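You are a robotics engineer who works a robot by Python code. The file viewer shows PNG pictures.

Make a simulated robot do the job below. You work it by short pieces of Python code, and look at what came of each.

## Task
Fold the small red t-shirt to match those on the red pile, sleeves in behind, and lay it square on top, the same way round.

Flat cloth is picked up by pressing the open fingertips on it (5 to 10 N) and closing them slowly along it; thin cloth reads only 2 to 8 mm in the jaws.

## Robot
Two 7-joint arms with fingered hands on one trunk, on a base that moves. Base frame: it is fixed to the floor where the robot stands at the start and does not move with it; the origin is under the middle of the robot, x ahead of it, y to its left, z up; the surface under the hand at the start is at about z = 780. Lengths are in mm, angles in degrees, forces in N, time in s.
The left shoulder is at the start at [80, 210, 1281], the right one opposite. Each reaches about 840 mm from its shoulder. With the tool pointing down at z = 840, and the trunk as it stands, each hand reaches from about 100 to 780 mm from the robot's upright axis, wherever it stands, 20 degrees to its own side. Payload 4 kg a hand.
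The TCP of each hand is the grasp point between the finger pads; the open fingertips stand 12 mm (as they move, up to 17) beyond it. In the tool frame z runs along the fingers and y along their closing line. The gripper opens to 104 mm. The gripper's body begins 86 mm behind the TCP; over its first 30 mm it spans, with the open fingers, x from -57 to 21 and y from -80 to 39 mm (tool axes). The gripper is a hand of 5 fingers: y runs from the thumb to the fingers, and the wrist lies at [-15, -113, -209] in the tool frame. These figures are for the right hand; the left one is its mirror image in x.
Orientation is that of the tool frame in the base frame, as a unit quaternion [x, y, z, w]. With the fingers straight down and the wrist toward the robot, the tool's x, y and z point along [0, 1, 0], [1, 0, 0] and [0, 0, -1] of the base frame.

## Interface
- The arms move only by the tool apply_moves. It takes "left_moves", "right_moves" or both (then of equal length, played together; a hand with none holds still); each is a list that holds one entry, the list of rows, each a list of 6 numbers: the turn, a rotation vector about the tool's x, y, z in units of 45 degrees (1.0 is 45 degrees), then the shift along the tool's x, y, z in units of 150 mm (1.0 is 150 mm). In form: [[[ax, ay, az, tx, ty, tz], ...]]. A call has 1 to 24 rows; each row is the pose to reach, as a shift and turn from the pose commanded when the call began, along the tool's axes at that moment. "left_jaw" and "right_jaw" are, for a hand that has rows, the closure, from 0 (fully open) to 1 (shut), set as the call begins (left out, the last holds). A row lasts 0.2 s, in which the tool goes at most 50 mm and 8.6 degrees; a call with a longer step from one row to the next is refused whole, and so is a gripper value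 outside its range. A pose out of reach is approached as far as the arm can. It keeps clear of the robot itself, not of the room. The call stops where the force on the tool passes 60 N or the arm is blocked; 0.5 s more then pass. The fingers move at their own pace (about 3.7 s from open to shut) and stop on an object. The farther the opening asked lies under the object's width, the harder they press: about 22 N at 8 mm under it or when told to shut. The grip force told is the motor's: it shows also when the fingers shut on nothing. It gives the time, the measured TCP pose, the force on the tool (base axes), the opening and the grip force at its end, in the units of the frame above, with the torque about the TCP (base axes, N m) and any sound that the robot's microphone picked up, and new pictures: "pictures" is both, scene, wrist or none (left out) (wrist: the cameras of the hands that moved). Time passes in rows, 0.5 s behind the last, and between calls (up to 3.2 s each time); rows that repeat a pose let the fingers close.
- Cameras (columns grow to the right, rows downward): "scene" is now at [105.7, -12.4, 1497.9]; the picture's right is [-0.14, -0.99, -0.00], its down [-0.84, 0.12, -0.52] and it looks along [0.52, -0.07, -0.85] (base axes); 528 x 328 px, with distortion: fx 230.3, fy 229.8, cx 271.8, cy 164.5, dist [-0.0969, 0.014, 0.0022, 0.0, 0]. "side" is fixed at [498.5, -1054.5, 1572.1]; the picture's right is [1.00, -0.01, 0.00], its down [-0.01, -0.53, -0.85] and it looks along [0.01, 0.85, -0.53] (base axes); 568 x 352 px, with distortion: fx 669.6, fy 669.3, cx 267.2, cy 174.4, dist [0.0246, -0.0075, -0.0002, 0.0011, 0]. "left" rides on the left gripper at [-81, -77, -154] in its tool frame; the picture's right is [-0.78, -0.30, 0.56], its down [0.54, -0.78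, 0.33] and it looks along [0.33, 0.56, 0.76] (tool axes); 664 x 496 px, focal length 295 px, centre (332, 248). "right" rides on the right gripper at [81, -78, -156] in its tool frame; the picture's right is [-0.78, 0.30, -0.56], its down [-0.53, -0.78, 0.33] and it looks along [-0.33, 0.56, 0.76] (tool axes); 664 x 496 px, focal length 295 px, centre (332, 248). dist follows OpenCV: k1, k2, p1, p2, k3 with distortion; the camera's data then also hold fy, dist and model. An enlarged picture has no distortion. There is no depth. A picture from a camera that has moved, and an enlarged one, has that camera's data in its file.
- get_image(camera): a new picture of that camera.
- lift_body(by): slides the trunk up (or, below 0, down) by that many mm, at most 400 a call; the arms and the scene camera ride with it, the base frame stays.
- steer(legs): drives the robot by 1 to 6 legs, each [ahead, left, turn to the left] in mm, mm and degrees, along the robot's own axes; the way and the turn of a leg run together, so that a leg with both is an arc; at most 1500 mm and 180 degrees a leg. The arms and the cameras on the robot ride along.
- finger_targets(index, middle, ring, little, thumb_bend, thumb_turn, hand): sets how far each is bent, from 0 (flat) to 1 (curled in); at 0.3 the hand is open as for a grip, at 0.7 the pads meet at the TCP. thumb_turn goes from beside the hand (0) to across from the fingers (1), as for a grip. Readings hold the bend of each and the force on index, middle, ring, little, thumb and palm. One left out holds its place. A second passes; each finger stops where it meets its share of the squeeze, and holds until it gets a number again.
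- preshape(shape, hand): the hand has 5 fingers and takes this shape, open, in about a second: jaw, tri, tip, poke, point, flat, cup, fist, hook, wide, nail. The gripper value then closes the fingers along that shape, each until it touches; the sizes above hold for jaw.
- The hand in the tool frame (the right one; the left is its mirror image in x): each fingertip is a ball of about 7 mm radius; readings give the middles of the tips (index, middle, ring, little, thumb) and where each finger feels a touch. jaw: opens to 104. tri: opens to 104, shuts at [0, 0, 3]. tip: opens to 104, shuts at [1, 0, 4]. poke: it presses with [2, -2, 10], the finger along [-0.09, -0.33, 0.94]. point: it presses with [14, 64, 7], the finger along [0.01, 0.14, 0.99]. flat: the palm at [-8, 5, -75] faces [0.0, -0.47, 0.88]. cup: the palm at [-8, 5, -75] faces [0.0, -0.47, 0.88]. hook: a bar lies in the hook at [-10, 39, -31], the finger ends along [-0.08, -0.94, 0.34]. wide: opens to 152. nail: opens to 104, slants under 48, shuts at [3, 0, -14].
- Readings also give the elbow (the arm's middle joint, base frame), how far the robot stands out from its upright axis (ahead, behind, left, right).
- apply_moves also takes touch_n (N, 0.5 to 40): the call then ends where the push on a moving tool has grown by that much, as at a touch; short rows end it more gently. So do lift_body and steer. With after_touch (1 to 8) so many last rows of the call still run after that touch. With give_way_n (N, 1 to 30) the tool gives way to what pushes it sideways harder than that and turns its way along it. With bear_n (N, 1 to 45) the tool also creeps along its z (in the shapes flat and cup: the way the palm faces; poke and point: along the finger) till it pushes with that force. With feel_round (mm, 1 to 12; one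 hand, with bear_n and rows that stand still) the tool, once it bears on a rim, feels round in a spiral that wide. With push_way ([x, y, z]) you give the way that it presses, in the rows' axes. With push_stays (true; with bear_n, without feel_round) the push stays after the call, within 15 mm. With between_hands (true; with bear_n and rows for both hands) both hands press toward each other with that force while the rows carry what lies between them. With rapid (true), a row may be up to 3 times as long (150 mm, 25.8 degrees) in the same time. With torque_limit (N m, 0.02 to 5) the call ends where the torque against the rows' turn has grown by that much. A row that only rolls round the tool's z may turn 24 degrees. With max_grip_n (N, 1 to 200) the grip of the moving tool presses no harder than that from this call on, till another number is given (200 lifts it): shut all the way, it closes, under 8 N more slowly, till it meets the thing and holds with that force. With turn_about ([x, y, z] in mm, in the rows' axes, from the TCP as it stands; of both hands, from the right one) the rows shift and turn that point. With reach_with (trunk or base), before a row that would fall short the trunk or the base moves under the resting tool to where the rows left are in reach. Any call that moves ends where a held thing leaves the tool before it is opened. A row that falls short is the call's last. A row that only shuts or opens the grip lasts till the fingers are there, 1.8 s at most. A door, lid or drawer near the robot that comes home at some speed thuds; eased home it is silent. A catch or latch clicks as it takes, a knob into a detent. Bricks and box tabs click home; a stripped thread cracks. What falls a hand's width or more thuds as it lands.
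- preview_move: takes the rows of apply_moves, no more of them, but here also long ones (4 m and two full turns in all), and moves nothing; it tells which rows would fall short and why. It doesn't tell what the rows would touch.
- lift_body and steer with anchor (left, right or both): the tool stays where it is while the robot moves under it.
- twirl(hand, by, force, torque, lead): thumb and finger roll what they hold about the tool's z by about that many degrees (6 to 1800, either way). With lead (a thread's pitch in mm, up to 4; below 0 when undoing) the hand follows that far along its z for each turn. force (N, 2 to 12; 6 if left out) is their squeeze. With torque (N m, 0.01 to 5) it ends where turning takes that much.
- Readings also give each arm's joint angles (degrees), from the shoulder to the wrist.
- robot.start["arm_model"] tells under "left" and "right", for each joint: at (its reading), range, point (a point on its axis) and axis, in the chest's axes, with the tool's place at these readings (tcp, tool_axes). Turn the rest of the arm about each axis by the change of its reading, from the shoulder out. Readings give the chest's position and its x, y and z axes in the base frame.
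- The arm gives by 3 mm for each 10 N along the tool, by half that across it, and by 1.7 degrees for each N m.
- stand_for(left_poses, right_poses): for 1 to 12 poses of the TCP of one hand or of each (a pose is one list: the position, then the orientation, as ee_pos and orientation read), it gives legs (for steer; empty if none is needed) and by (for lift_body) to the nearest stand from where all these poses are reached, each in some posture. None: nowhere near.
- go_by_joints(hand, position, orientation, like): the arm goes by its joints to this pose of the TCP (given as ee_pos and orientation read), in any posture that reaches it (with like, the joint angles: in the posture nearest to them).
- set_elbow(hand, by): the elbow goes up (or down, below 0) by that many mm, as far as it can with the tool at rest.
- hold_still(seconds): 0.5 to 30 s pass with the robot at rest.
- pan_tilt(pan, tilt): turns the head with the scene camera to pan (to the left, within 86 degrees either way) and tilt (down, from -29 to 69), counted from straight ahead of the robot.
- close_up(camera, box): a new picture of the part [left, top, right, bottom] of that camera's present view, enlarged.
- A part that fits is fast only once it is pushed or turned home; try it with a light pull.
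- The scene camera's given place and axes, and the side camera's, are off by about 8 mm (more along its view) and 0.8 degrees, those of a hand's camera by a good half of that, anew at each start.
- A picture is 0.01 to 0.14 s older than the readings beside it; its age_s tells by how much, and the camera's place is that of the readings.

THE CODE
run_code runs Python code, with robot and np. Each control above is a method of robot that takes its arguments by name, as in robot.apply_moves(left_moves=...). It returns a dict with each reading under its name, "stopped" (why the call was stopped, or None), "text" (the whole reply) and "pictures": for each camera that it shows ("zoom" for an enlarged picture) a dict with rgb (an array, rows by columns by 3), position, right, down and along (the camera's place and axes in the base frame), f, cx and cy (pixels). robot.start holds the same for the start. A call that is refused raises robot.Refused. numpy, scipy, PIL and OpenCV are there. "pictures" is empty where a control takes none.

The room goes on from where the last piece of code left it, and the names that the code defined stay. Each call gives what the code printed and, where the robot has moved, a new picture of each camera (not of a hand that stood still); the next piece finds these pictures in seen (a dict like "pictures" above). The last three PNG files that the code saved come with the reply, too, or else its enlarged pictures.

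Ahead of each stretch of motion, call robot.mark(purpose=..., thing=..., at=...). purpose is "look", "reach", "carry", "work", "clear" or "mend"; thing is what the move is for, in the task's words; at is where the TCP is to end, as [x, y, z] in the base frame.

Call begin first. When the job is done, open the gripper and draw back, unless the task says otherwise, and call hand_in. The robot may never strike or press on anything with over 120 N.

Request:
begin()

```text
The code runs in /workdir/runs/start0.
t: 0.0
left_ee_pos: [451.7, 108.4, 1082.1]
left_orientation: [0.707, 0.707, -0.001, -0.001]
left_contact_force: [0.0, 0.0, 0.0]
left_torque: [0.0, 0.0, 0.0]
left_finger_gap: 103.7
left_grasp_force: 0.0
left_shape: jaw
left_bend: [0.3, 0.3, 0.3, 0.3, 0.3, 0.97]
left_finger forces: [0.0, 0.1, 0.1, 0.1, 0.0, 0.0]
left_fingertips: [[-5.7, 57.8, 3.1], [11.8, 58.7, 4.1], [27.0, 60.0, -0.3], [43.2, 56.8, -18.7], [-0.3, -59.1, 2.5]]
left_joint angles: [-67.1, 53.9, 60.6, 119.0, -45.9, -96.6, -25.2]
left_elbow: [156.0, -15.0, 1096.0]
right_ee_pos: [365.3, -332.1, 1031.6]
right_orientation: [0.707, 0.707, 0.0, -0.001]
right_contact_force: [0.0, 0.0, 0.0]
right_torque: [0.0, 0.0, 0.0]
right_finger_gap: 103.7
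right_grasp_force: 0.1
right_shape: jaw
right_bend: [0.3, 0.3, 0.3, 0.3, 0.3, 0.97]
right_finger forces: [0.1, 0.0, 0.0, 0.0, 0.1, 0.1]
right_fingertips: [[5.8, 58.1, 2.8], [-10.6, 59.1, 4.4], [-28.7, 59.0, 0.4], [-43.9, 57.3, -19.6], [-0.1, -58.6, 1.9]]
right_joint angles: [93.1, 28.8, -62.5, 129.2, 40.8, -99.6, -2.7]
right_elbow: [55.0, -345.0, 1013.0]
trunk travel left (down, up): [-656.0, 184.0]
robot x, y, heading: [-0.1, -1.1, -0.1]
stands out: [530.0, 270.0, 300.0, 420.0]
chest position: [2.1, -1.5, 1280.4]
chest axes: [[1.0, 0.0, -0.0017], [0.0, 1.0, 0.0012], [0.0017, -0.0012, 1.0]]
head pan, tilt: [-8.2, 58.3]
at 0 s; pictures: scene, right, left, side
```

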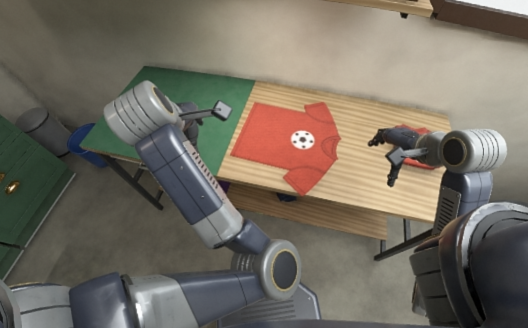

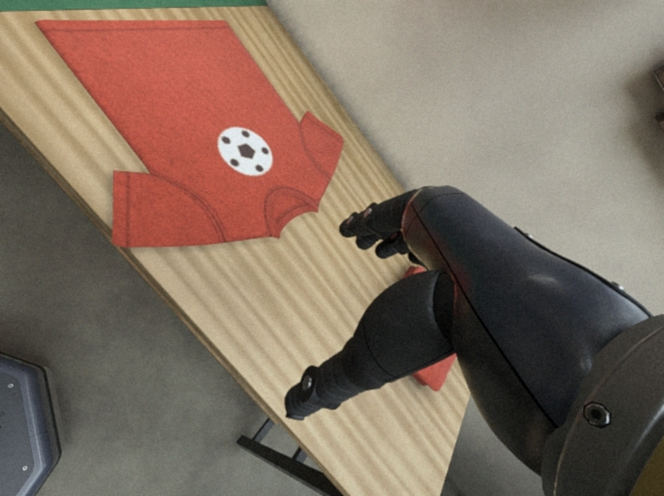

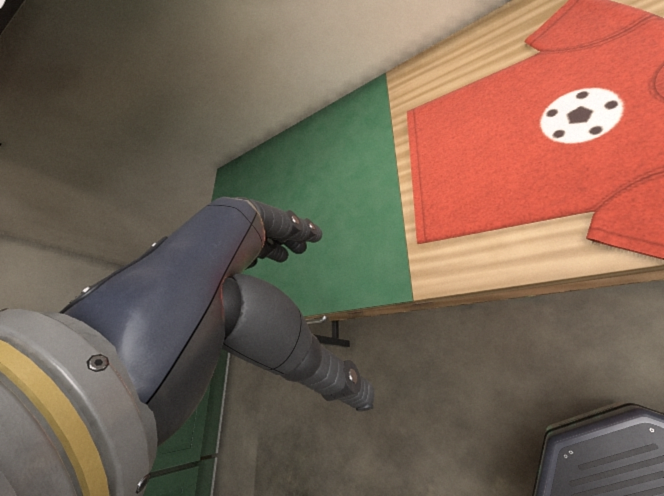

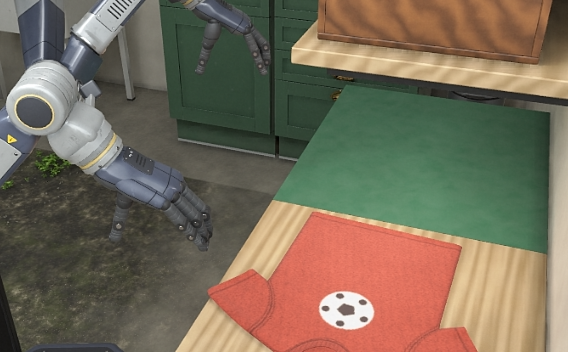

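```python
import numpy as np, cv2
from PIL import Image
print(robot.start.keys())
for k,v in robot.start['pictures'].items():
    print(k,{a:(b if a!='rgb' else b.shape) for a,b in v.items()})
r=robot.close_up(camera='scene',box=[200,60,480,240])
print(r['text'])
r=robot.close_up(camera='scene',box=[360,100,460,180])
r=robot.close_up(camera='right',box=[360,230,520,420])
print(robot.start['arm_model'])
```

```text
dict_keys(['stopped', 'text', 't', 'left_ee_pos', 'left_orientation', 'left_contact_force', 'left_torque', 'left_finger_gap', 'left_grasp_force', 'left_shape', 'left_bend', 'left_finger forces', 'left_fingertips', 'left_joint angles', 'left_elbow', 'right_ee_pos', 'right_orientation', 'right_contact_force', 'right_torque', 'right_finger_gap', 'right_grasp_force', 'right_shape', 'right_bend', 'right_finger forces', 'right_fingertips', 'right_joint angles', 'right_elbow', 'trunk travel left (down, up)', 'robot x, y, heading', 'stands out', 'chest position', 'chest axes', 'head pan, tilt', 'pictures', 'arm_model'])
scene {'position': array([ 105.7,  -12.4, 1497.9]), 'right': array([-1.432e-01, -9.897e-01, -9.000e-04]), 'down': array([-0.843 ,  0.1224, -0.5238]), 'along': array([ 0.5185, -0.0742, -0.8518]), 'f': 230.3, 'cx': 271.8, 'cy': 164.5, 'fy': 229.8, 'dist': array([-0.0969,  0.014 ,  0.0022,  0.    ,  0.    ]), 'model': 'radial', 'age_s': 0.044, 'rgb': (328, 528, 3)}
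right {'position': array([ 287.9, -251.1, 1186.8]), 'right': array([ 0.2954, -0.777 ,  0.5559]), 'down': array([-0.7781, -0.5333, -0.332 ]), 'along': array([ 0.5544, -0.3344, -0.7621]), 'f': 295.1, 'cx': 332.0, 'cy': 248.0, 'age_s': 0.032, 'rgb': (496, 664, 3)}
left {'position': array([ 375.2,   28.2, 1235.9]), 'right': array([-0.2975, -0.7757, -0.5566]), 'down': array([-0.7765,  0.5358, -0.3318]), 'along': array([ 0.5555,  0.3335, -0.7617]), 'f': 295.1, 'cx': 332.0, 'cy': 248.0, 'age_s': 0.026, 'rgb': (496, 664, 3)}
side {'position': array([  498.5, -1054.5,  1572.1]), 'right': array([ 0.9999, -0.0107,  0.    ]), 'down': array([-0.0057, -0.5289, -0.8487]), 'along': array([ 0.0091,  0.8486, -0.5289]), 'f': 669.6, 'cx': 267.2, 'cy': 174.4, 'fy': 669.3, 'dist': array([ 0.0246, -0.0075, -0.0002,  0.0011,  0.    ]), 'model': 'radial', 'age_s': 0.076, 'rgb': (352, 568, 3)}
1.64 times; it has an f, cx and cy of its own
{'left': {'at': [-67.06, 53.88, 60.59, 118.96, -45.87, -96.58, -25.24], 'range': [[-107.0, 107.0], [-66.0, 124.0], [-147.0, 147.0], [2.0, 147.0], [-164.0, 164.0], [-115.0, 115.0], [-172.0, 172.0]], 'point': [[77.7, 211.6, 70.0], [77.9, 211.5, 0.0], [106.3, 144.5, -53.0], [154.3, -13.3, -184.4], [202.1, 39.8, -117.2], [334.1, 126.4, 11.9], [376.4, 126.3, -43.9]], 'axis': [[-0.0017, 0.0012, 1.0], [-0.9209, -0.3898, -0.0011], [-0.3159, 0.7446, 0.5881], [-0.2532, -0.6635, 0.704], [-0.6471, -0.4248, -0.6331], [0.3398, -0.9041, 0.2592], [-0.6038, 0.0016, 0.7972]], 'slides': [False, False, False, False, False, False, False], 'tcp': [448.1, 111.0, -197.0], 'tool_axes': [[0.0001, 1.0, -0.002], [1.0, 0.0, 0.0025], [0.0025, -0.002, -1.0]]}, 'right': {'at': [93.13, 28.8, -62.53, 129.25, 40.78, -99.62, -2.66], 'range': [[-107.0, 107.0], [-66.0, 124.0], [-147.0, 147.0], [2.0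, 147.0], [-164.0, 164.0], [-115.0, 115.0], [-172.0, 172.0]], 'point': [[77.7, -208.4, 70.5], [77.9, -208.5, 0.5], [75.6, -251.9, -78.3], [53.1, -344.1, -266.7], [108.3, -335.2, -186.2], [247.9, -344.4, -37.7], [290.2, -344.4, -93.5]], 'axis': [[0.0017, -0.0012, -1.0], [-0.9985, 0.0546, -0.0017], [-0.0248, -0.482, -0.8758], [-0.5038, -0.7506, 0.4274], [0.6844, -0.045, 0.7277], [-0.0372, -0.9989, -0.0267], [0.6036, -0.0012, -0.7973]], 'slides': [False, False, False, False, False, False, False], 'tcp': [361.9, -329.7, -246.7], 'tool_axes': [[0.0002, 1.0, -0.0013], [1.0, -0.0002, 0.0022], [0.0022, -0.0013, -1.0]]}}
at 0 s; pictures: 002_zoom.png, 003_zoom.png, 004_zoom.png
```

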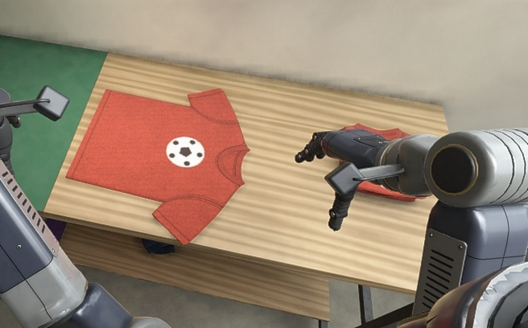

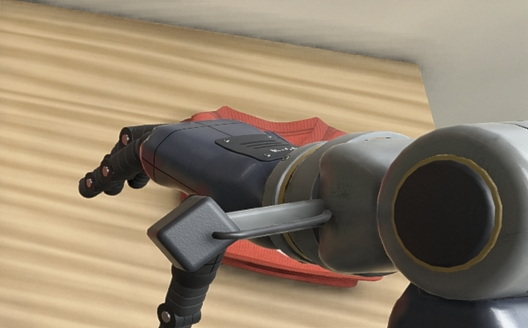

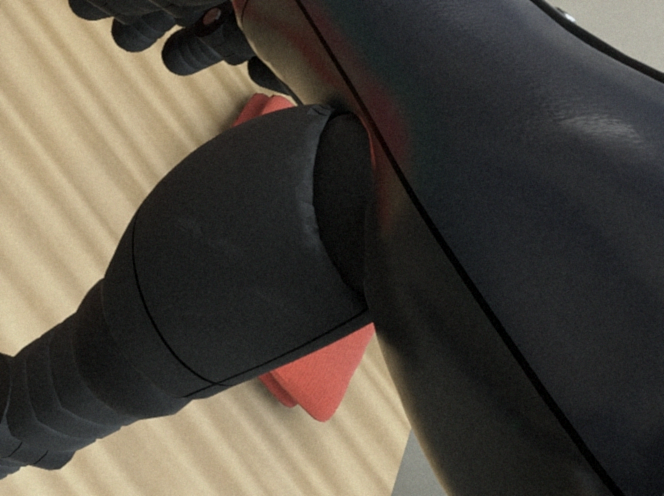

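```python
from scipy.spatial.transform import Rotation as R
def proj(c,P):
    P=np.asarray(P,float); d=P-c['position']
    x=d@c['right']; y=d@c['down']; z=d@c['along']
    x=x/z;y=y/z
    if 'dist' in c and c['dist'] is not None:
        k1,k2,p1,p2,k3=c['dist']; r2=x*x+y*y
        f=1+k1*r2+k2*r2**2+k3*r2**3
        x,y=x*f+2*p1*x*y+p2*(r2+2*x*x), y*f+p1*(r2+2*y*y)+2*p2*x*y
    u=c['cx']+c['f']*x; v=c['cy']+c.get('fy',c['f'])*y
    u=np.where(z>0,u,-1e4)
    return np.stack([u,v],-1)
def ray(c,uv):
    K=np.array([[c['f'],0,c['cx']],[0,c.get('fy',c['f']),c['cy']],[0,0,1]])
    D=np.array(c['dist'],float) if c.get('dist') is not None else np.zeros(5)
    x,y=cv2.undistortPoints(np.array([[uv]],float),K,D)[0,0]
    d=c['right']*x+c['down']*y+c['along']; return d/np.linalg.norm(d)
def unp(c,uv,z=780):
    d=ray(c,uv); return c['position']+d*(z-c['position'][2])/d[2]
def tri(obs):
    A=np.zeros((3,3));b=np.zeros(3)
    for c,uv in obs:
        d=ray(c,uv);M=np.eye(3)-np.outer(d,d);A+=M;b+=M@c['position']
    P=np.linalg.solve(A,b)
    return P,[np.round(proj(c,P)-uv,1) for c,uv in obs]
def ortho(c,xr=(350,950),yr=(-750,250),z=780,s=1.0,grid=50):
    # picture up = +x, picture left = +y
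    xs=np.arange(xr[1],xr[0],-1/s); ys=np.arange(yr[1],yr[0],-1/s)
    X,Y=np.meshgrid(xs,ys,indexing='ij')
    uv=proj(c,np.stack([X,Y,np.full_like(X,z)],-1)).astype(np.float32)
    im=cv2.remap(np.ascontiguousarray(c['rgb']),uv[...,0],uv[...,1],cv2.INTER_CUBIC)
    if grid:
        o=im.copy()
        for x in range(int(np.ceil(xr[0]/grid))*grid,int(xr[1]),grid):
            r_=int(round((xr[1]-x)*s)); cv2.line(o,(0,r_),(im.shape[1],r_),(0,255,255),1)
        for y in range(int(np.ceil(yr[0]/grid))*grid,int(yr[1]),grid):
            c_=int(round((yr[1]-y)*s)); cv2.line(o,(c_,0),(c_,im.shape[0]),(0,255,255),1)
        im=cv2.addWeighted(im,.75,o,.25,0)
        for x in range(int(np.ceil(xr[0]/grid))*grid,int(xr[1]),grid):
            cv2.putText(im,str(x),(2,int((xr[1]-x)*s)-2),0,.38,(255,255,255),1)
        for y in range(int(np.ceil(yr[0]/grid))*grid,int(yr[1]),grid):
            cv2.putText(im,str(y),(int((yr[1]-y)*s)+2,10),0,.38,(255,255,255),1)
    return im
def save(im,n): Image.fromarray(im).save(n)
S=robot.start['pictures']
save(ortho(S['scene']),'o1.png');save(ortho(S['right']),'o2.png');save(ortho(S['left']),'o3.png')
print(tri([(S['scene'],(302.5,140)),(S['right'],(246,151.5)),(S['left'],(580.5,115)),(S['side'],(346.5,309.5))]))
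print(tri([(S['right'],(246,151.5)),(S['left'],(580.5,115))]))
```

```text
(array([ 646.39322846, -213.01312496,  776.98756623]), [array([ 0. , -1.4]), array([-3.7, -0.1]), array([5.9, 1.1]), array([ 2.7, -0. ])])
(array([ 661.06155152, -216.60159834,  765.02978929]), [array([-0.2,  0.1]), array([-0. , -0.3])])
at 0 s; pictures: o1.png, o2.png, o3.png
```

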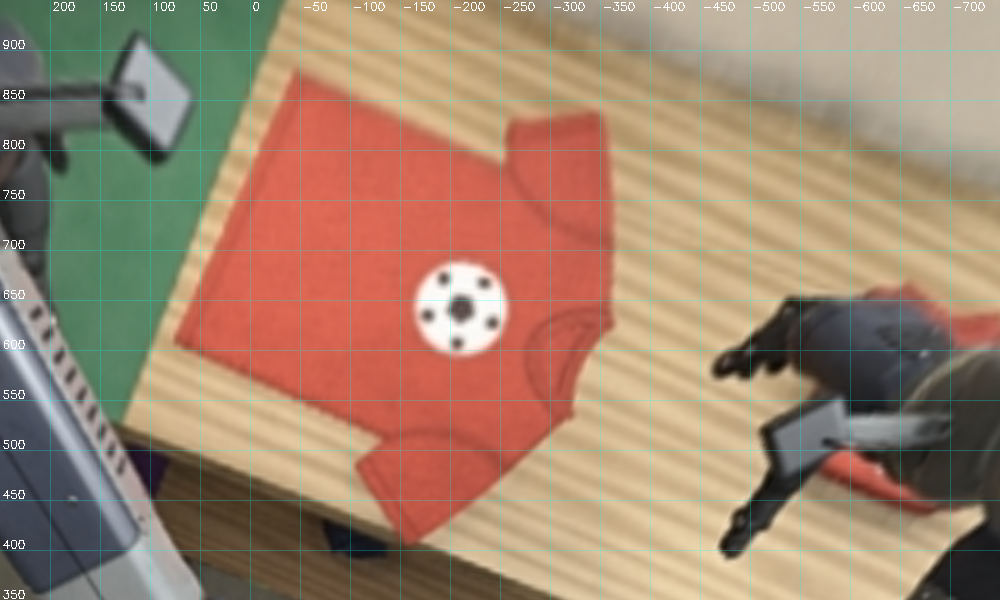

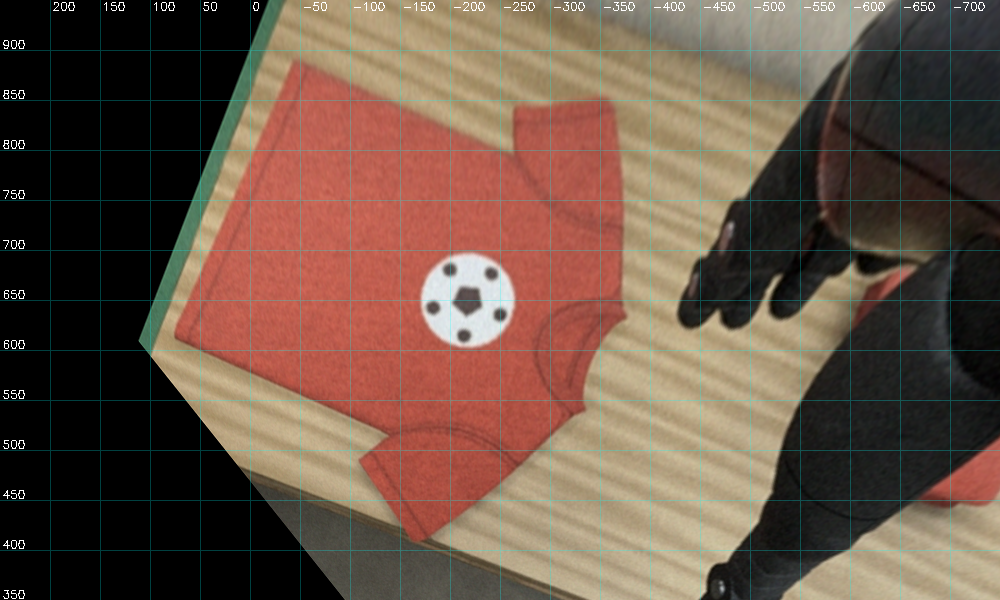

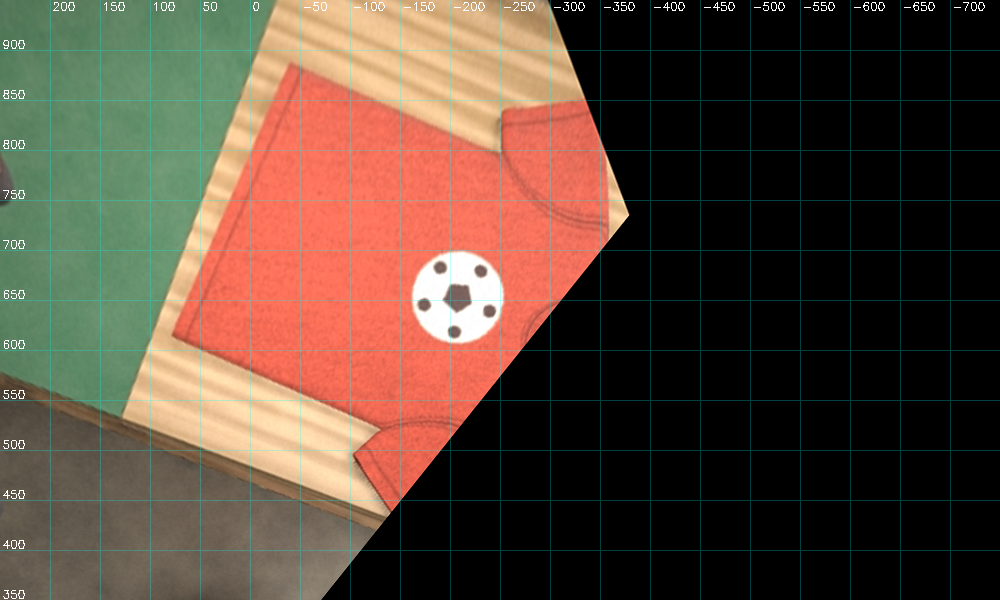

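```python
r=robot.close_up(camera='scene',box=[100,150,440,328])
r=robot.close_up(camera='right',box=[90,140,350,270])
r=robot.close_up(camera='side',box=[190,200,490,352])
```

```text
at 0 s; pictures: 005_zoom.png, 006_zoom.png, 007_zoom.png
```

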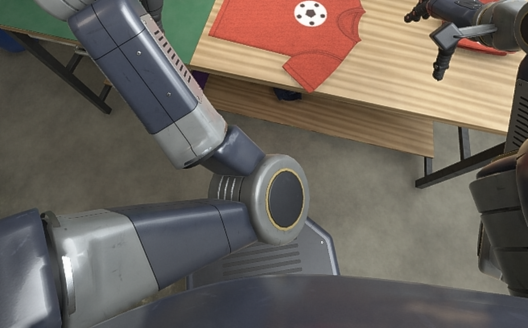

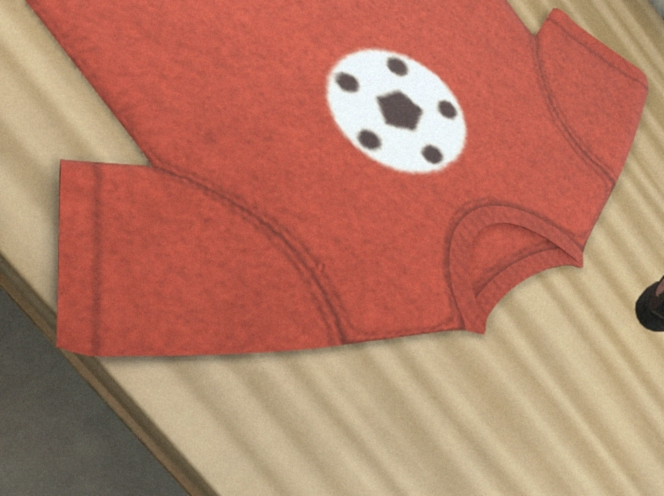

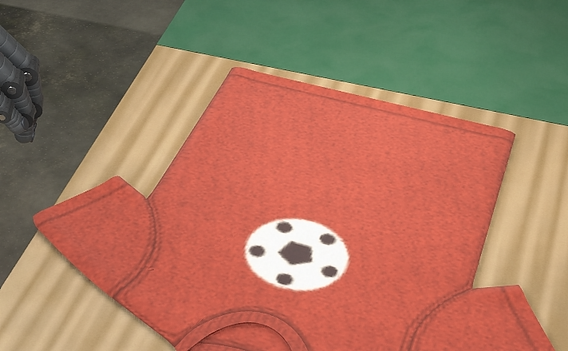

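```python
z5=robot.close_up(camera='scene',box=[100,150,440,328])['pictures']['zoom']
th=np.radians(-20.4); U=np.array([np.cos(th),np.sin(th),0]); V=np.array([-np.sin(th),np.cos(th),0])
def uv_(P): return np.round([P@U,P@V,P[2]])
print('foot',uv_(unp(z5,(417,187),0)), uv_(unp(z5,(108,112),0)))
for z in (100,200,300,400,500):
    print(z,'shelf',uv_(unp(z5,(433,156),z)),uv_(unp(z5,(205,108),z)),'base',np.round(unp(z5,(331,237),z)),np.round(unp(S['right'],(47,368),z)),np.round(unp(S['left'],(638,404),z)),np.round(unp(S['left'],(546,429),z)))
for p in [(80,150),(147,66),(449,113),(436,222),(255,80)]: print(p,uv_(unp(S['scene'],p,778)))
zl=robot.close_up(camera='scene',box=[280,0,528,130])
zl=robot.close_up(camera='left',box=[464,346,664,496])
```

```text
foot [ 454. -559.    0.] [486. 900.   0.]
100 shelf [ 569. -589.  100.] [571. 417. 100.] base [ 102. -252.  100.] [ 252. -100.  100.] [ 253. -113.  100.] [262. 111. 100.]
200 shelf [ 536. -545.  200.] [538. 389. 200.] base [ 103. -235.  200.] [ 255. -114.  200.] [ 263. -100.  200.] [272. 104. 200.]
300 shelf [ 503. -501.  300.] [504. 361. 300.] base [ 103. -218.  300.] [ 259. -128.  300.] [274. -88. 300.] [282.  96. 300.]
400 shelf [ 469. -457.  400.] [471. 333. 400.] base [ 103. -201.  400.] [ 262. -142.  400.] [285. -75. 400.] [292.  89. 400.]
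500 shelf [ 436. -413.  500.] [437. 305. 500.] base [ 103. -184.  500.] [ 265. -156.  500.] [296. -63. 500.] [302.  82. 500.]
(80, 150) [440. 908. 778.]
(147, 66) [1003.  903.  778.]
(449, 113) [ 982. -619.  778.]
(436, 222) [ 432. -464.  778.]
(255, 80) [990. 300. 778.]
at 0 s; pictures: 008_zoom.png, 009_zoom.png, 010_zoom.png
```

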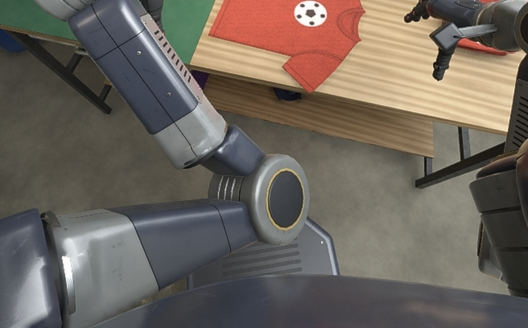

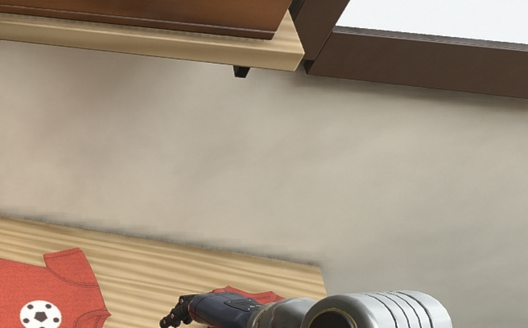

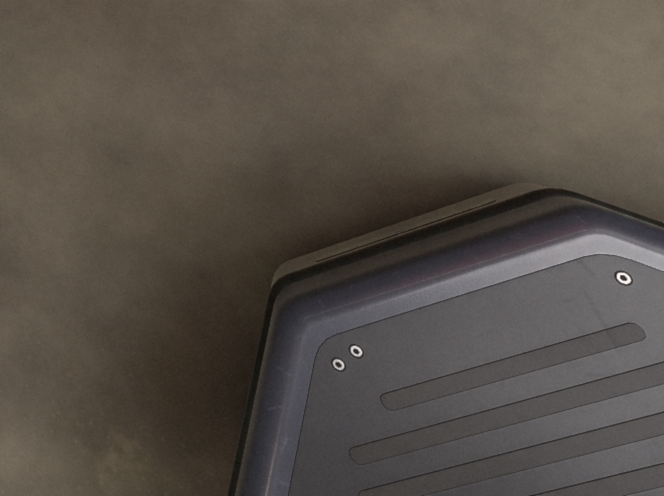

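```python
z9=robot.close_up(camera='scene',box=[280,0,528,130])['pictures']['zoom']
P,e=tri([(z9,(304,55)),(S['side'],(291,48))]);print(P,uv_(P),e)
P,e=tri([(z9,(297,70)),(S['side'],(292,63))]);print(P,uv_(P),e)
for z in (1100,1200,1300,1400):
    print(z,uv_(unp(z9,(304,55),z)),uv_(unp(z9,(0,22),z)),uv_(unp(S['side'],(291,48),z)),uv_(unp(S['side'],(567,80),z)))
sr=robot.stand_for(left_poses=[list(U*820+V*250+[0,0,790])+[0.707,0.707,0,0]],right_poses=[list(U*820+V*-80+[0,0,790])+[0.707,0.707,0,0]])
print(sr)
```

```text
[ 528.93410626 -391.56572987 1311.94619149] [ 632. -183. 1312.] [array([-0.2, -3. ]), array([-1.4,  2. ])]
[ 530.44591365 -395.12441679 1297.28234188] [ 635. -185. 1297.] [array([-0.2, -2.2]), array([-1.1,  1.5])]
1100 [1221. -417. 1100.] [1250.  238. 1100.] [ 467.  343. 1100.] [ 957.  359. 1100.]
1200 [ 940. -306. 1200.] [ 962.  184. 1200.] [ 545.   98. 1200.] [ 931.  110. 1200.]
1300 [ 659. -195. 1300.] [ 674.  131. 1300.] [ 623. -147. 1300.] [ 905. -138. 1300.]
1400 [ 378.  -84. 1400.] [ 385.   78. 1400.] [ 701. -393. 1400.] [ 879. -387. 1400.]
{'stopped': None, 'text': 'legs: [[225.0, -75.0, 0.0]]\nby: -200.0', 'legs': [[225.0, -75.0, 0.0]], 'by': -200.0, 'pictures': {}}
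at 0 s; pictures: scene, side, 011_zoom.png
```

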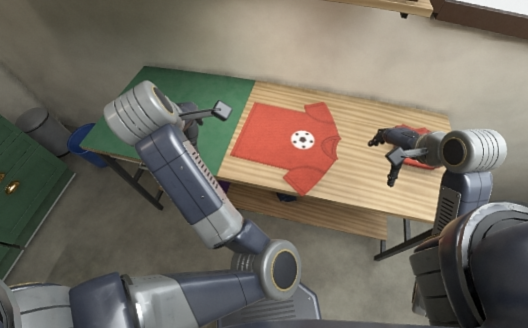

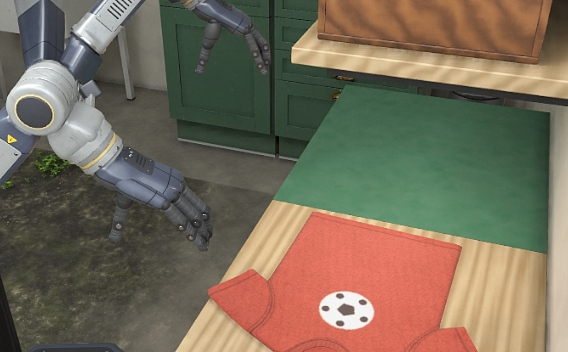

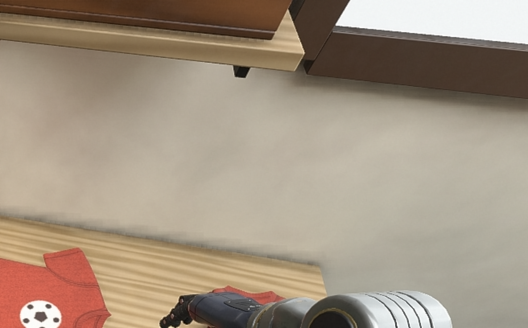

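```python
robot.mark(purpose="reach",thing="small red t-shirt",at=[390,-430,1032])
r=robot.steer(legs=[[158,42,-21]])
print(r['text'])
```

```text
t: 2.1
left_ee_pos: [622.1, -48.3, 1082.2]
left_orientation: [0.825, 0.566, 0.0, -0.001]
left_contact_force: [0.4, -0.7, 0.5]
left_torque: [0.2, -0.03, -0.03]
left_finger_gap: 103.7
left_grasp_force: 0.0
left_shape: jaw
left_bend: [0.3, 0.3, 0.3, 0.3, 0.3, 0.97]
left_finger forces: [0.0, 0.0, 0.1, 0.1, 0.0, 0.1]
left_fingertips: [[-5.7, 57.8, 3.1], [11.8, 58.7, 4.1], [27.0, 60.0, -0.3], [43.2, 56.8, -18.7], [-0.3, -59.1, 2.5]]
left_joint angles: [-67.1, 53.9, 60.5, 118.9, -46.0, -96.6, -25.2]
left_elbow: [302.0, -57.0, 1096.0]
right_ee_pos: [383.0, -427.9, 1031.5]
right_orientation: [0.825, 0.566, 0.0, -0.001]
right_contact_force: [-1.2, -0.2, -1.5]
right_torque: [0.08, -0.5, 0.1]
right_finger_gap: 103.7
right_grasp_force: 0.0
right_shape: jaw
right_bend: [0.3, 0.3, 0.3, 0.3, 0.3, 0.97]
right_finger forces: [0.1, 0.0, 0.1, 0.0, 0.1, 0.0]
right_fingertips: [[5.8, 58.1, 2.8], [-10.6, 59.1, 4.4], [-28.7, 59.0, 0.4], [-43.9, 57.3, -19.6], [-0.1, -58.6, 1.9]]
right_joint angles: [93.1, 28.9, -62.5, 129.2, 40.9, -99.7, -2.6]
right_elbow: [88.0, -329.0, 1013.0]
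trunk travel left (down, up): [-656.0, 184.0]
robot x, y, heading: [162.6, 12.9, -21.0]
stands out: [530.0, 270.0, 300.0, 420.0]
chest position: [163.4, 11.2, 1280.4]
chest axes: [[0.9329, -0.3602, -0.002], [0.3602, 0.9329, 0.0012], [0.0014, -0.0018, 1.0]]
head pan, tilt: [-8.2, 58.3]
at 2 s; pictures: scene, right, left, side
```

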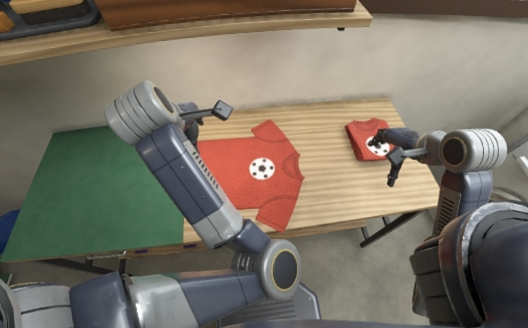

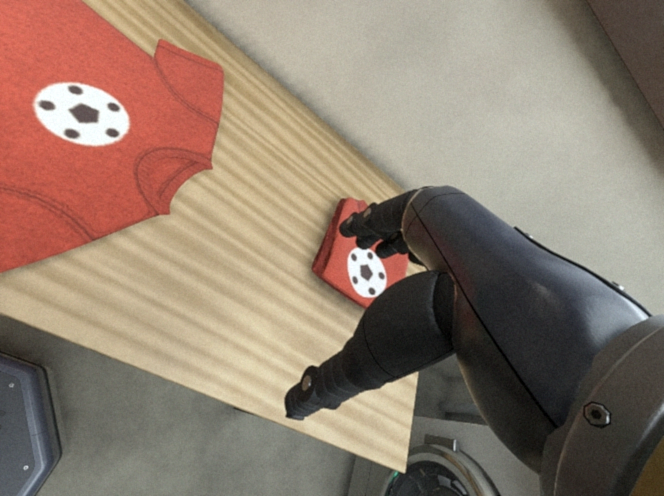

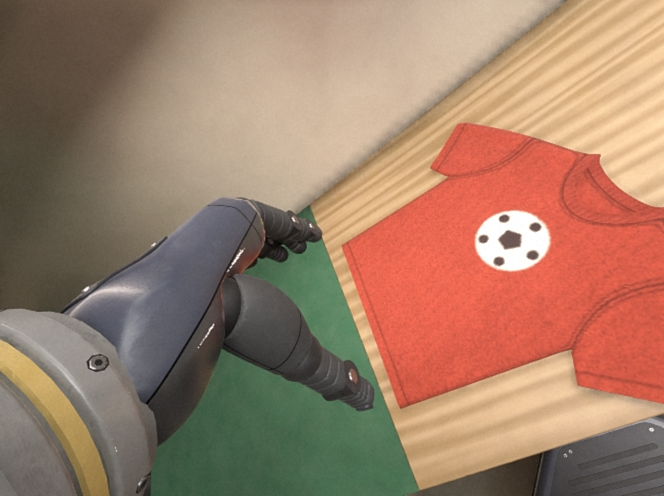

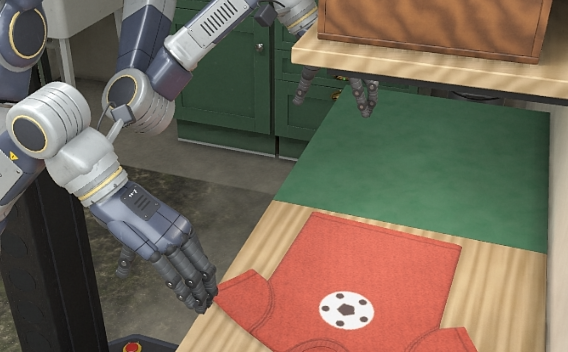

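```python
th=np.radians(-21.0); U=np.array([np.cos(th),np.sin(th),0]); V=np.array([-np.sin(th),np.cos(th),0]); Z=np.array([0,0,1.])
RW=np.stack([U,V,Z],1)   # work -> base
def W(P): return np.asarray(P,float)@RW
def B(p): return RW@np.asarray(p,float)
def camW(c):
    d=dict(c)
    for k in ('position','right','down','along'): d[k]=W(c[k])
    return d
def zoom(cam,box): return camW(robot.close_up(camera=cam,box=[int(b) for b in box])['pictures']['zoom'])
def pic(cam): return camW(robot.get_image(camera=cam)['pictures'][cam])
S1={k:camW(v) for k,v in seen.items()}
zp=zoom('scene',[330,105,420,175]); zr=zoom('right',[290,185,440,320])
save(zp['rgb'],'a.png');save(zr['rgb'],'b.png')
save(np.vstack([ortho(zp,(600,900),(-600,-280),z=805,s=2),ortho(zr,(600,900),(-600,-280),z=805,s=2)]),'c.png')
```

```text
at 2 s; pictures: a.png, b.png, c.png
```

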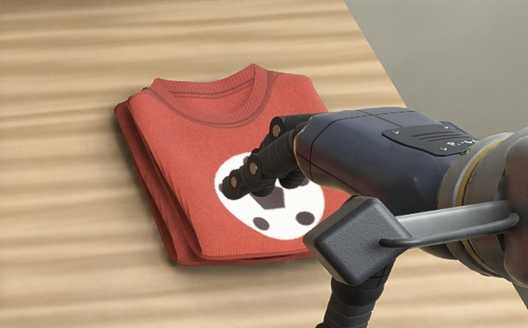

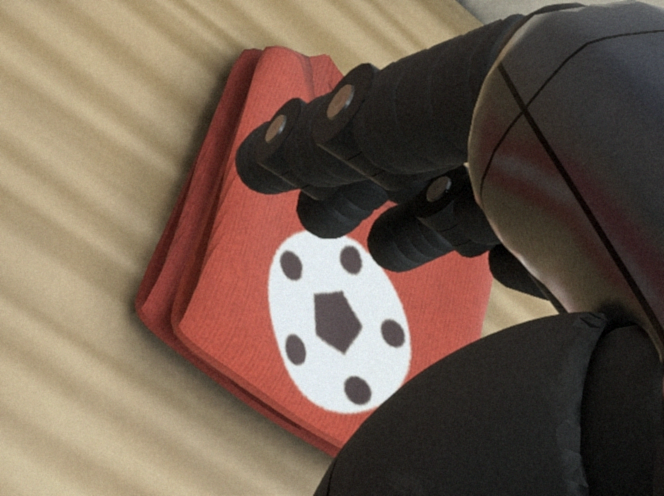

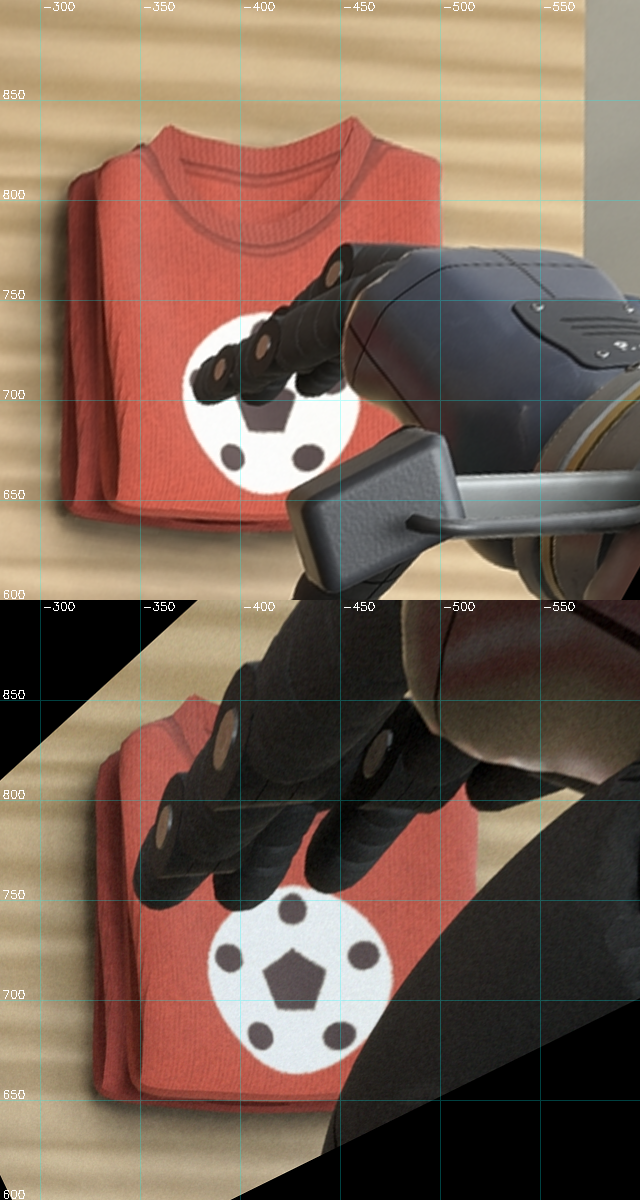

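```python
zs=zoom('scene',[180,100,330,245])
zl=zoom('left',[325,110,664,420])
save(ortho(zl,(420,960),(-170,330),z=775,s=2),'a.png')
save(ortho(zs,(420,960),(-170,330),z=775,s=2),'b.png')
save(ortho(camW(S['right']),(420,960),(-170,330),z=775,s=2),'c.png')
```

```text
at 2 s; pictures: a.png, b.png, c.png
```

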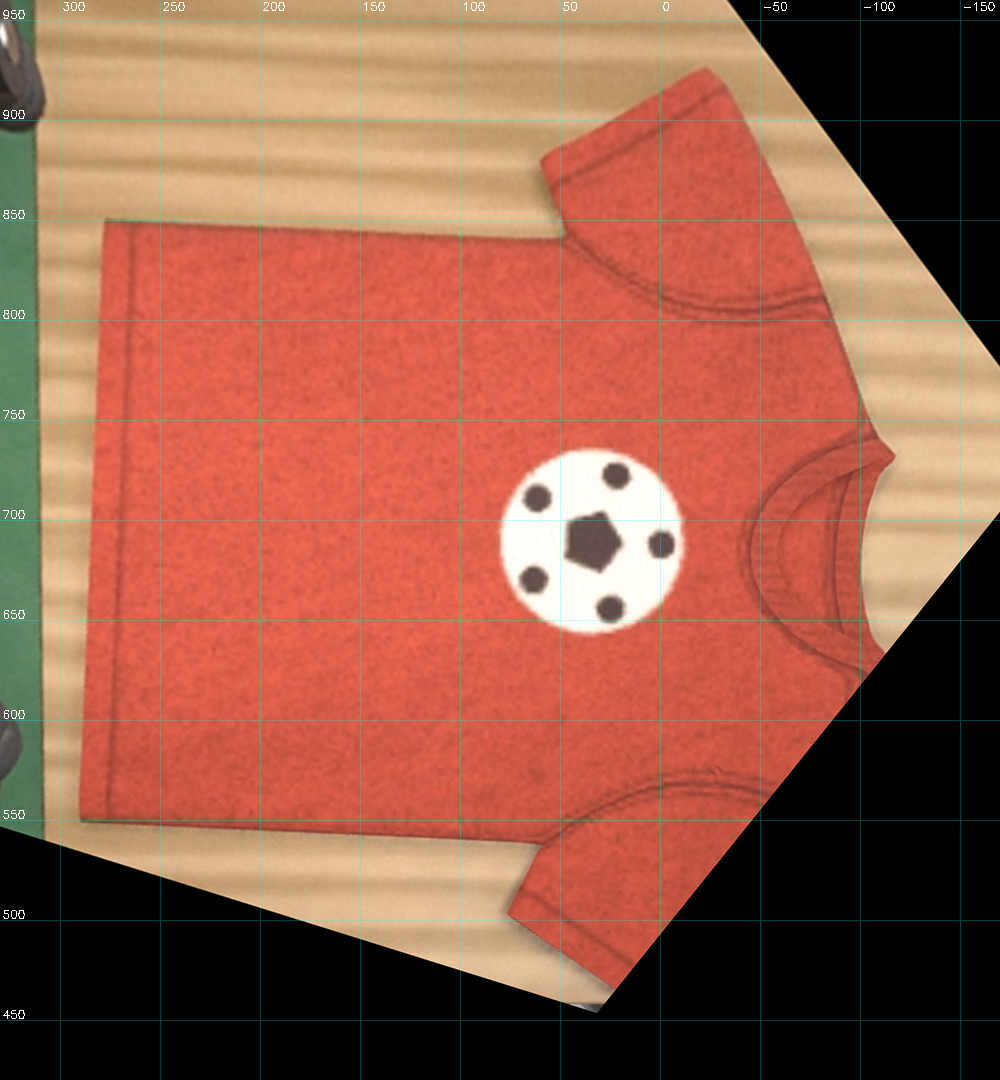

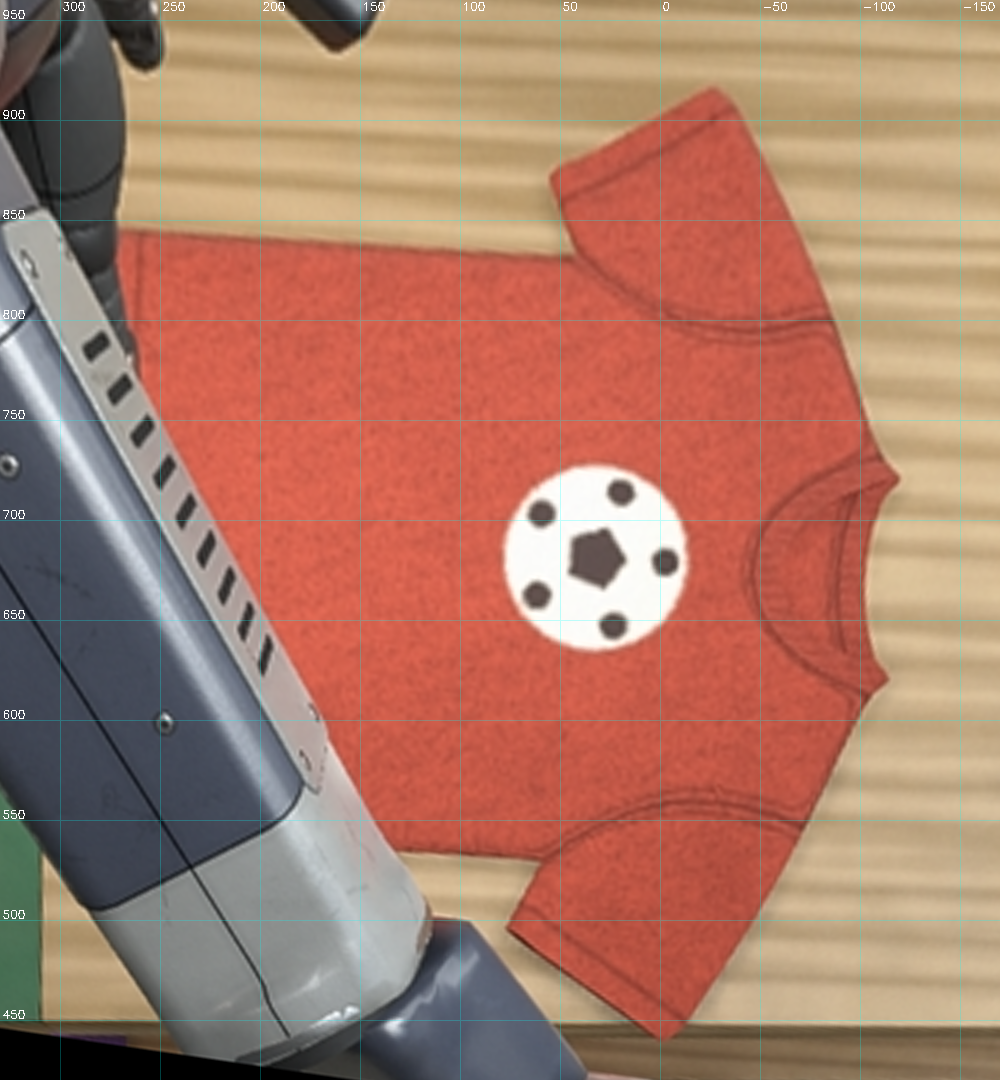

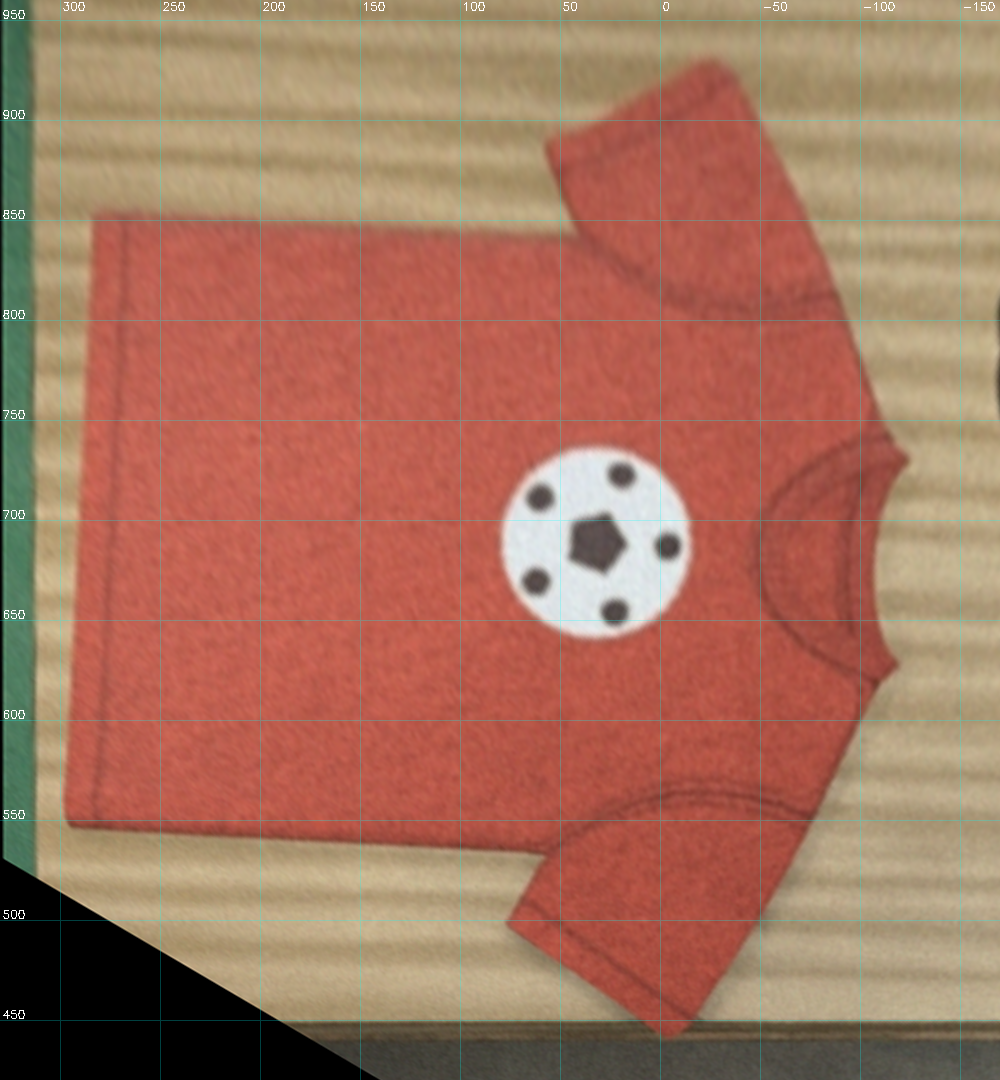

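```python
from scipy.optimize import least_squares
from scipy.interpolate import PchipInterpolator, CubicSpline
AM=robot.start['arm_model']
last=r
def fk(hand,q):
    m=AM[hand]; T=np.eye(4); pts=[]
    for i in range(7):
        a=np.array(m['axis'][i]);a=a/np.linalg.norm(a);p=np.array(m['point'][i])
        pts.append(T[:3,:3]@p+T[:3,3])
        Ri=R.from_rotvec(a*np.radians(q[i]-m['at'][i])).as_matrix()
        Ti=np.eye(4);Ti[:3,:3]=Ri;Ti[:3,3]=p-Ri@p;T=T@Ti
    return T[:3,:3]@np.array(m['tcp'])+T[:3,3], T[:3,:3]@np.array(m['tool_axes']).T, np.array(pts)
def chestW(rd):
    return W(rd['chest position']), RW.T@np.array(rd['chest axes']).T
def fkW(hand,q,rd=None,dz=0):
    cp,cR=chestW(rd or last); cp=cp+[0,0,dz]; p,Rm,pts=fk(hand,q); return cp+cR@p, cR@Rm, cp+pts@cR.T
R0=np.array([[0,1,0],[1,0,0],[0,0,-1.]]).T
def ori(yaw=0,tilt=0,roll=0):
    # yaw to the left about z; tilt>0: fingers point ahead (along tool's y side); roll about heading
    return (R.from_euler('z',yaw,degrees=True)*R.from_euler('x',roll,degrees=True)*R.from_euler('y',-tilt,degrees=True)).as_matrix()@R0
def pose(hand,rd=None):
    rd=rd or last
    return W(rd[hand+'_ee_pos']), RW.T@R.from_quat(rd[hand+'_orientation']).as_matrix()
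def ik(hand,p,Rm,q0,wq=0.02,dz=0):
    lo,hi=np.array(AM[hand]['range']).T
    def f(q):
        a,b,_=fkW(hand,q,dz=dz); return np.r_[a-p,R.from_matrix(b.T@Rm).as_rotvec()*300,wq*(q-q0)]
    s=least_squares(f,np.clip(q0,lo+1,hi-1),bounds=(lo,hi)); return s.x,np.linalg.norm(s.fun[:6])
for h in ('left','right'):
    print(h,np.round(fkW(h,last[h+'_joint angles'])[0]),np.round(pose(h)[0]),np.round(chestW(last)[0]))
# mirror check
print(np.round(fkW('left',last['right_joint angles'])[0]),np.round(fkW('left',last['right_joint angles'])[1],2))
for h,v in (('left',262),('right',-72)):
  for q0 in (last['left_joint angles'],last['right_joint angles'],[30,50,-60,70,40,-80,0]):
    q=np.array(q0,float)
    print(h,q0)
    for p,t in (((780,v,860),0),((780,v,790),0),((840,v,1095),50),((540,v,800),45)):
        q,e=ik(h,np.array(p),ori(0,t),q); print('  ',p,t,np.round(q),round(e,1),np.round(fkW(h,q)[2][3]))
```

```text
left [ 596.  179. 1083.] [ 598.  178. 1082.] [ 149.   69. 1280.]
right [ 509. -261. 1033.] [ 511. -262. 1032.] [ 149.   69. 1280.]
[ 510.  401. 1032.] [[ 0.  1. -0.]
 [ 1. -0. -0.]
 [-0. -0. -1.]]
left [-67.1, 53.9, 60.5, 118.9, -46.0, -96.6, -25.2]
   (780, 262, 860) 0 [-34.  48.  69.  64. -26. -53. -30.] 0.0 [ 397.  145. 1073.]
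   (780, 262, 790) 0 [-29.  44.  70.  52. -24. -42. -30.] 0.0 [ 395.  163. 1061.]
   (840, 262, 1095) 50 [-35.  34.  50.  88.  15. -29. -39.] 0.0 [ 348.  177. 1026.]
   (540, 262, 800) 45 [-21. -30.   6.  83.  31.  32. -22.] 0.0 [  68.  340. 1032.]
left [93.1, 28.9, -62.5, 129.2, 40.9, -99.7, -2.6]
   (780, 262, 860) 0 [ 31.  44. -61.  64.  22. -55.  27.] 0.0 [ 392.  398. 1058.]
   (780, 262, 790) 0 [ 27.  41. -62.  52.  20. -43.  27.] 0.0 [ 390.  383. 1049.]
   (840, 262, 1095) 50 [ 31.  33. -45.  88. -15. -29.  36.] 0.0 [ 348.  369. 1020.]
   (540, 262, 800) 45 [ 21. -31.  -7.  83. -28.  31.  19.] 0.0 [  66.  223. 1033.]
left [30, 50, -60, 70, 40, -80, 0]
   (780, 262, 860) 0 [ 29.  42. -56.  64.  20. -56.  24.] 0.0 [ 388.  388. 1050.]
   (780, 262, 790) 0 [ 25.  40. -57.  52.  18. -44.  24.] 0.0 [ 385.  374. 1043.]
   (840, 262, 1095) 50 [ 29.  32. -41.  88. -14. -29.  33.] 0.0 [ 347.  361. 1017.]
   (540, 262, 800) 45 [ 19. -31.  -6.  83. -26.  31.  17.] 0.0 [  65.  227. 1033.]
right [-67.1, 53.9, 60.5, 118.9, -46.0, -96.6, -25.2]
   (780, -72, 860) 0 [-39.  48.  68.  63. -31. -51. -21.] 0.0 [ 383.   12. 1073.]
   (780, -72, 790) 0 [-35.  45.  69.  51. -30. -40. -20.] 0.0 [ 384.   -7. 1062.]
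   (840, -72, 1095) 50 [-41.  34.  48.  87.   0. -25. -25.] 0.0 [ 337.  -26. 1025.]
   (540, -72, 800) 45 [ -9. -28.  -8.  82.  32.  32. -29.] 0.0 [  69. -167. 1026.]
right [93.1, 28.9, -62.5, 129.2, 40.9, -99.7, -2.6]
   (780, -72, 860) 0 [ 24.  45. -62.  63.  19. -56.  34.] 0.0 [ 407. -239. 1062.]
   (780, -72, 790) 0 [ 20.  42. -63.  51.  17. -44.  36.] 0.0 [ 404. -223. 1053.]
   (840, -72, 1095) 50 [ 25.  35. -49.  87. -26. -35.  49.] 0.0 [ 365. -222. 1027.]
   (540, -72, 800) 45 [ -43.  -28.    4.   82. -117.  -44.  134.] 0.0 [ 110. -245. 1024.]
right [30, 50, -60, 70, 40, -80, 0]
   (780, -72, 860) 0 [ 22.  43. -57.  63.  17. -57.  32.] 0.0 [ 402. -229. 1054.]
   (780, -72, 790) 0 [ 18.  41. -58.  51.  15. -45.  33.] 0.0 [ 399. -215. 1046.]
   (840, -72, 1095) 50 [ 23.  33. -45.  87. -26. -34.  46.] 0.0 [ 362. -213. 1022.]
   (540, -72, 800) 45 [ -44.  -28.    5.   82. -116.  -45.  133.] 0.0 [ 112. -248. 1024.]
at 2 s; pictures: none, as the robot has not moved
```

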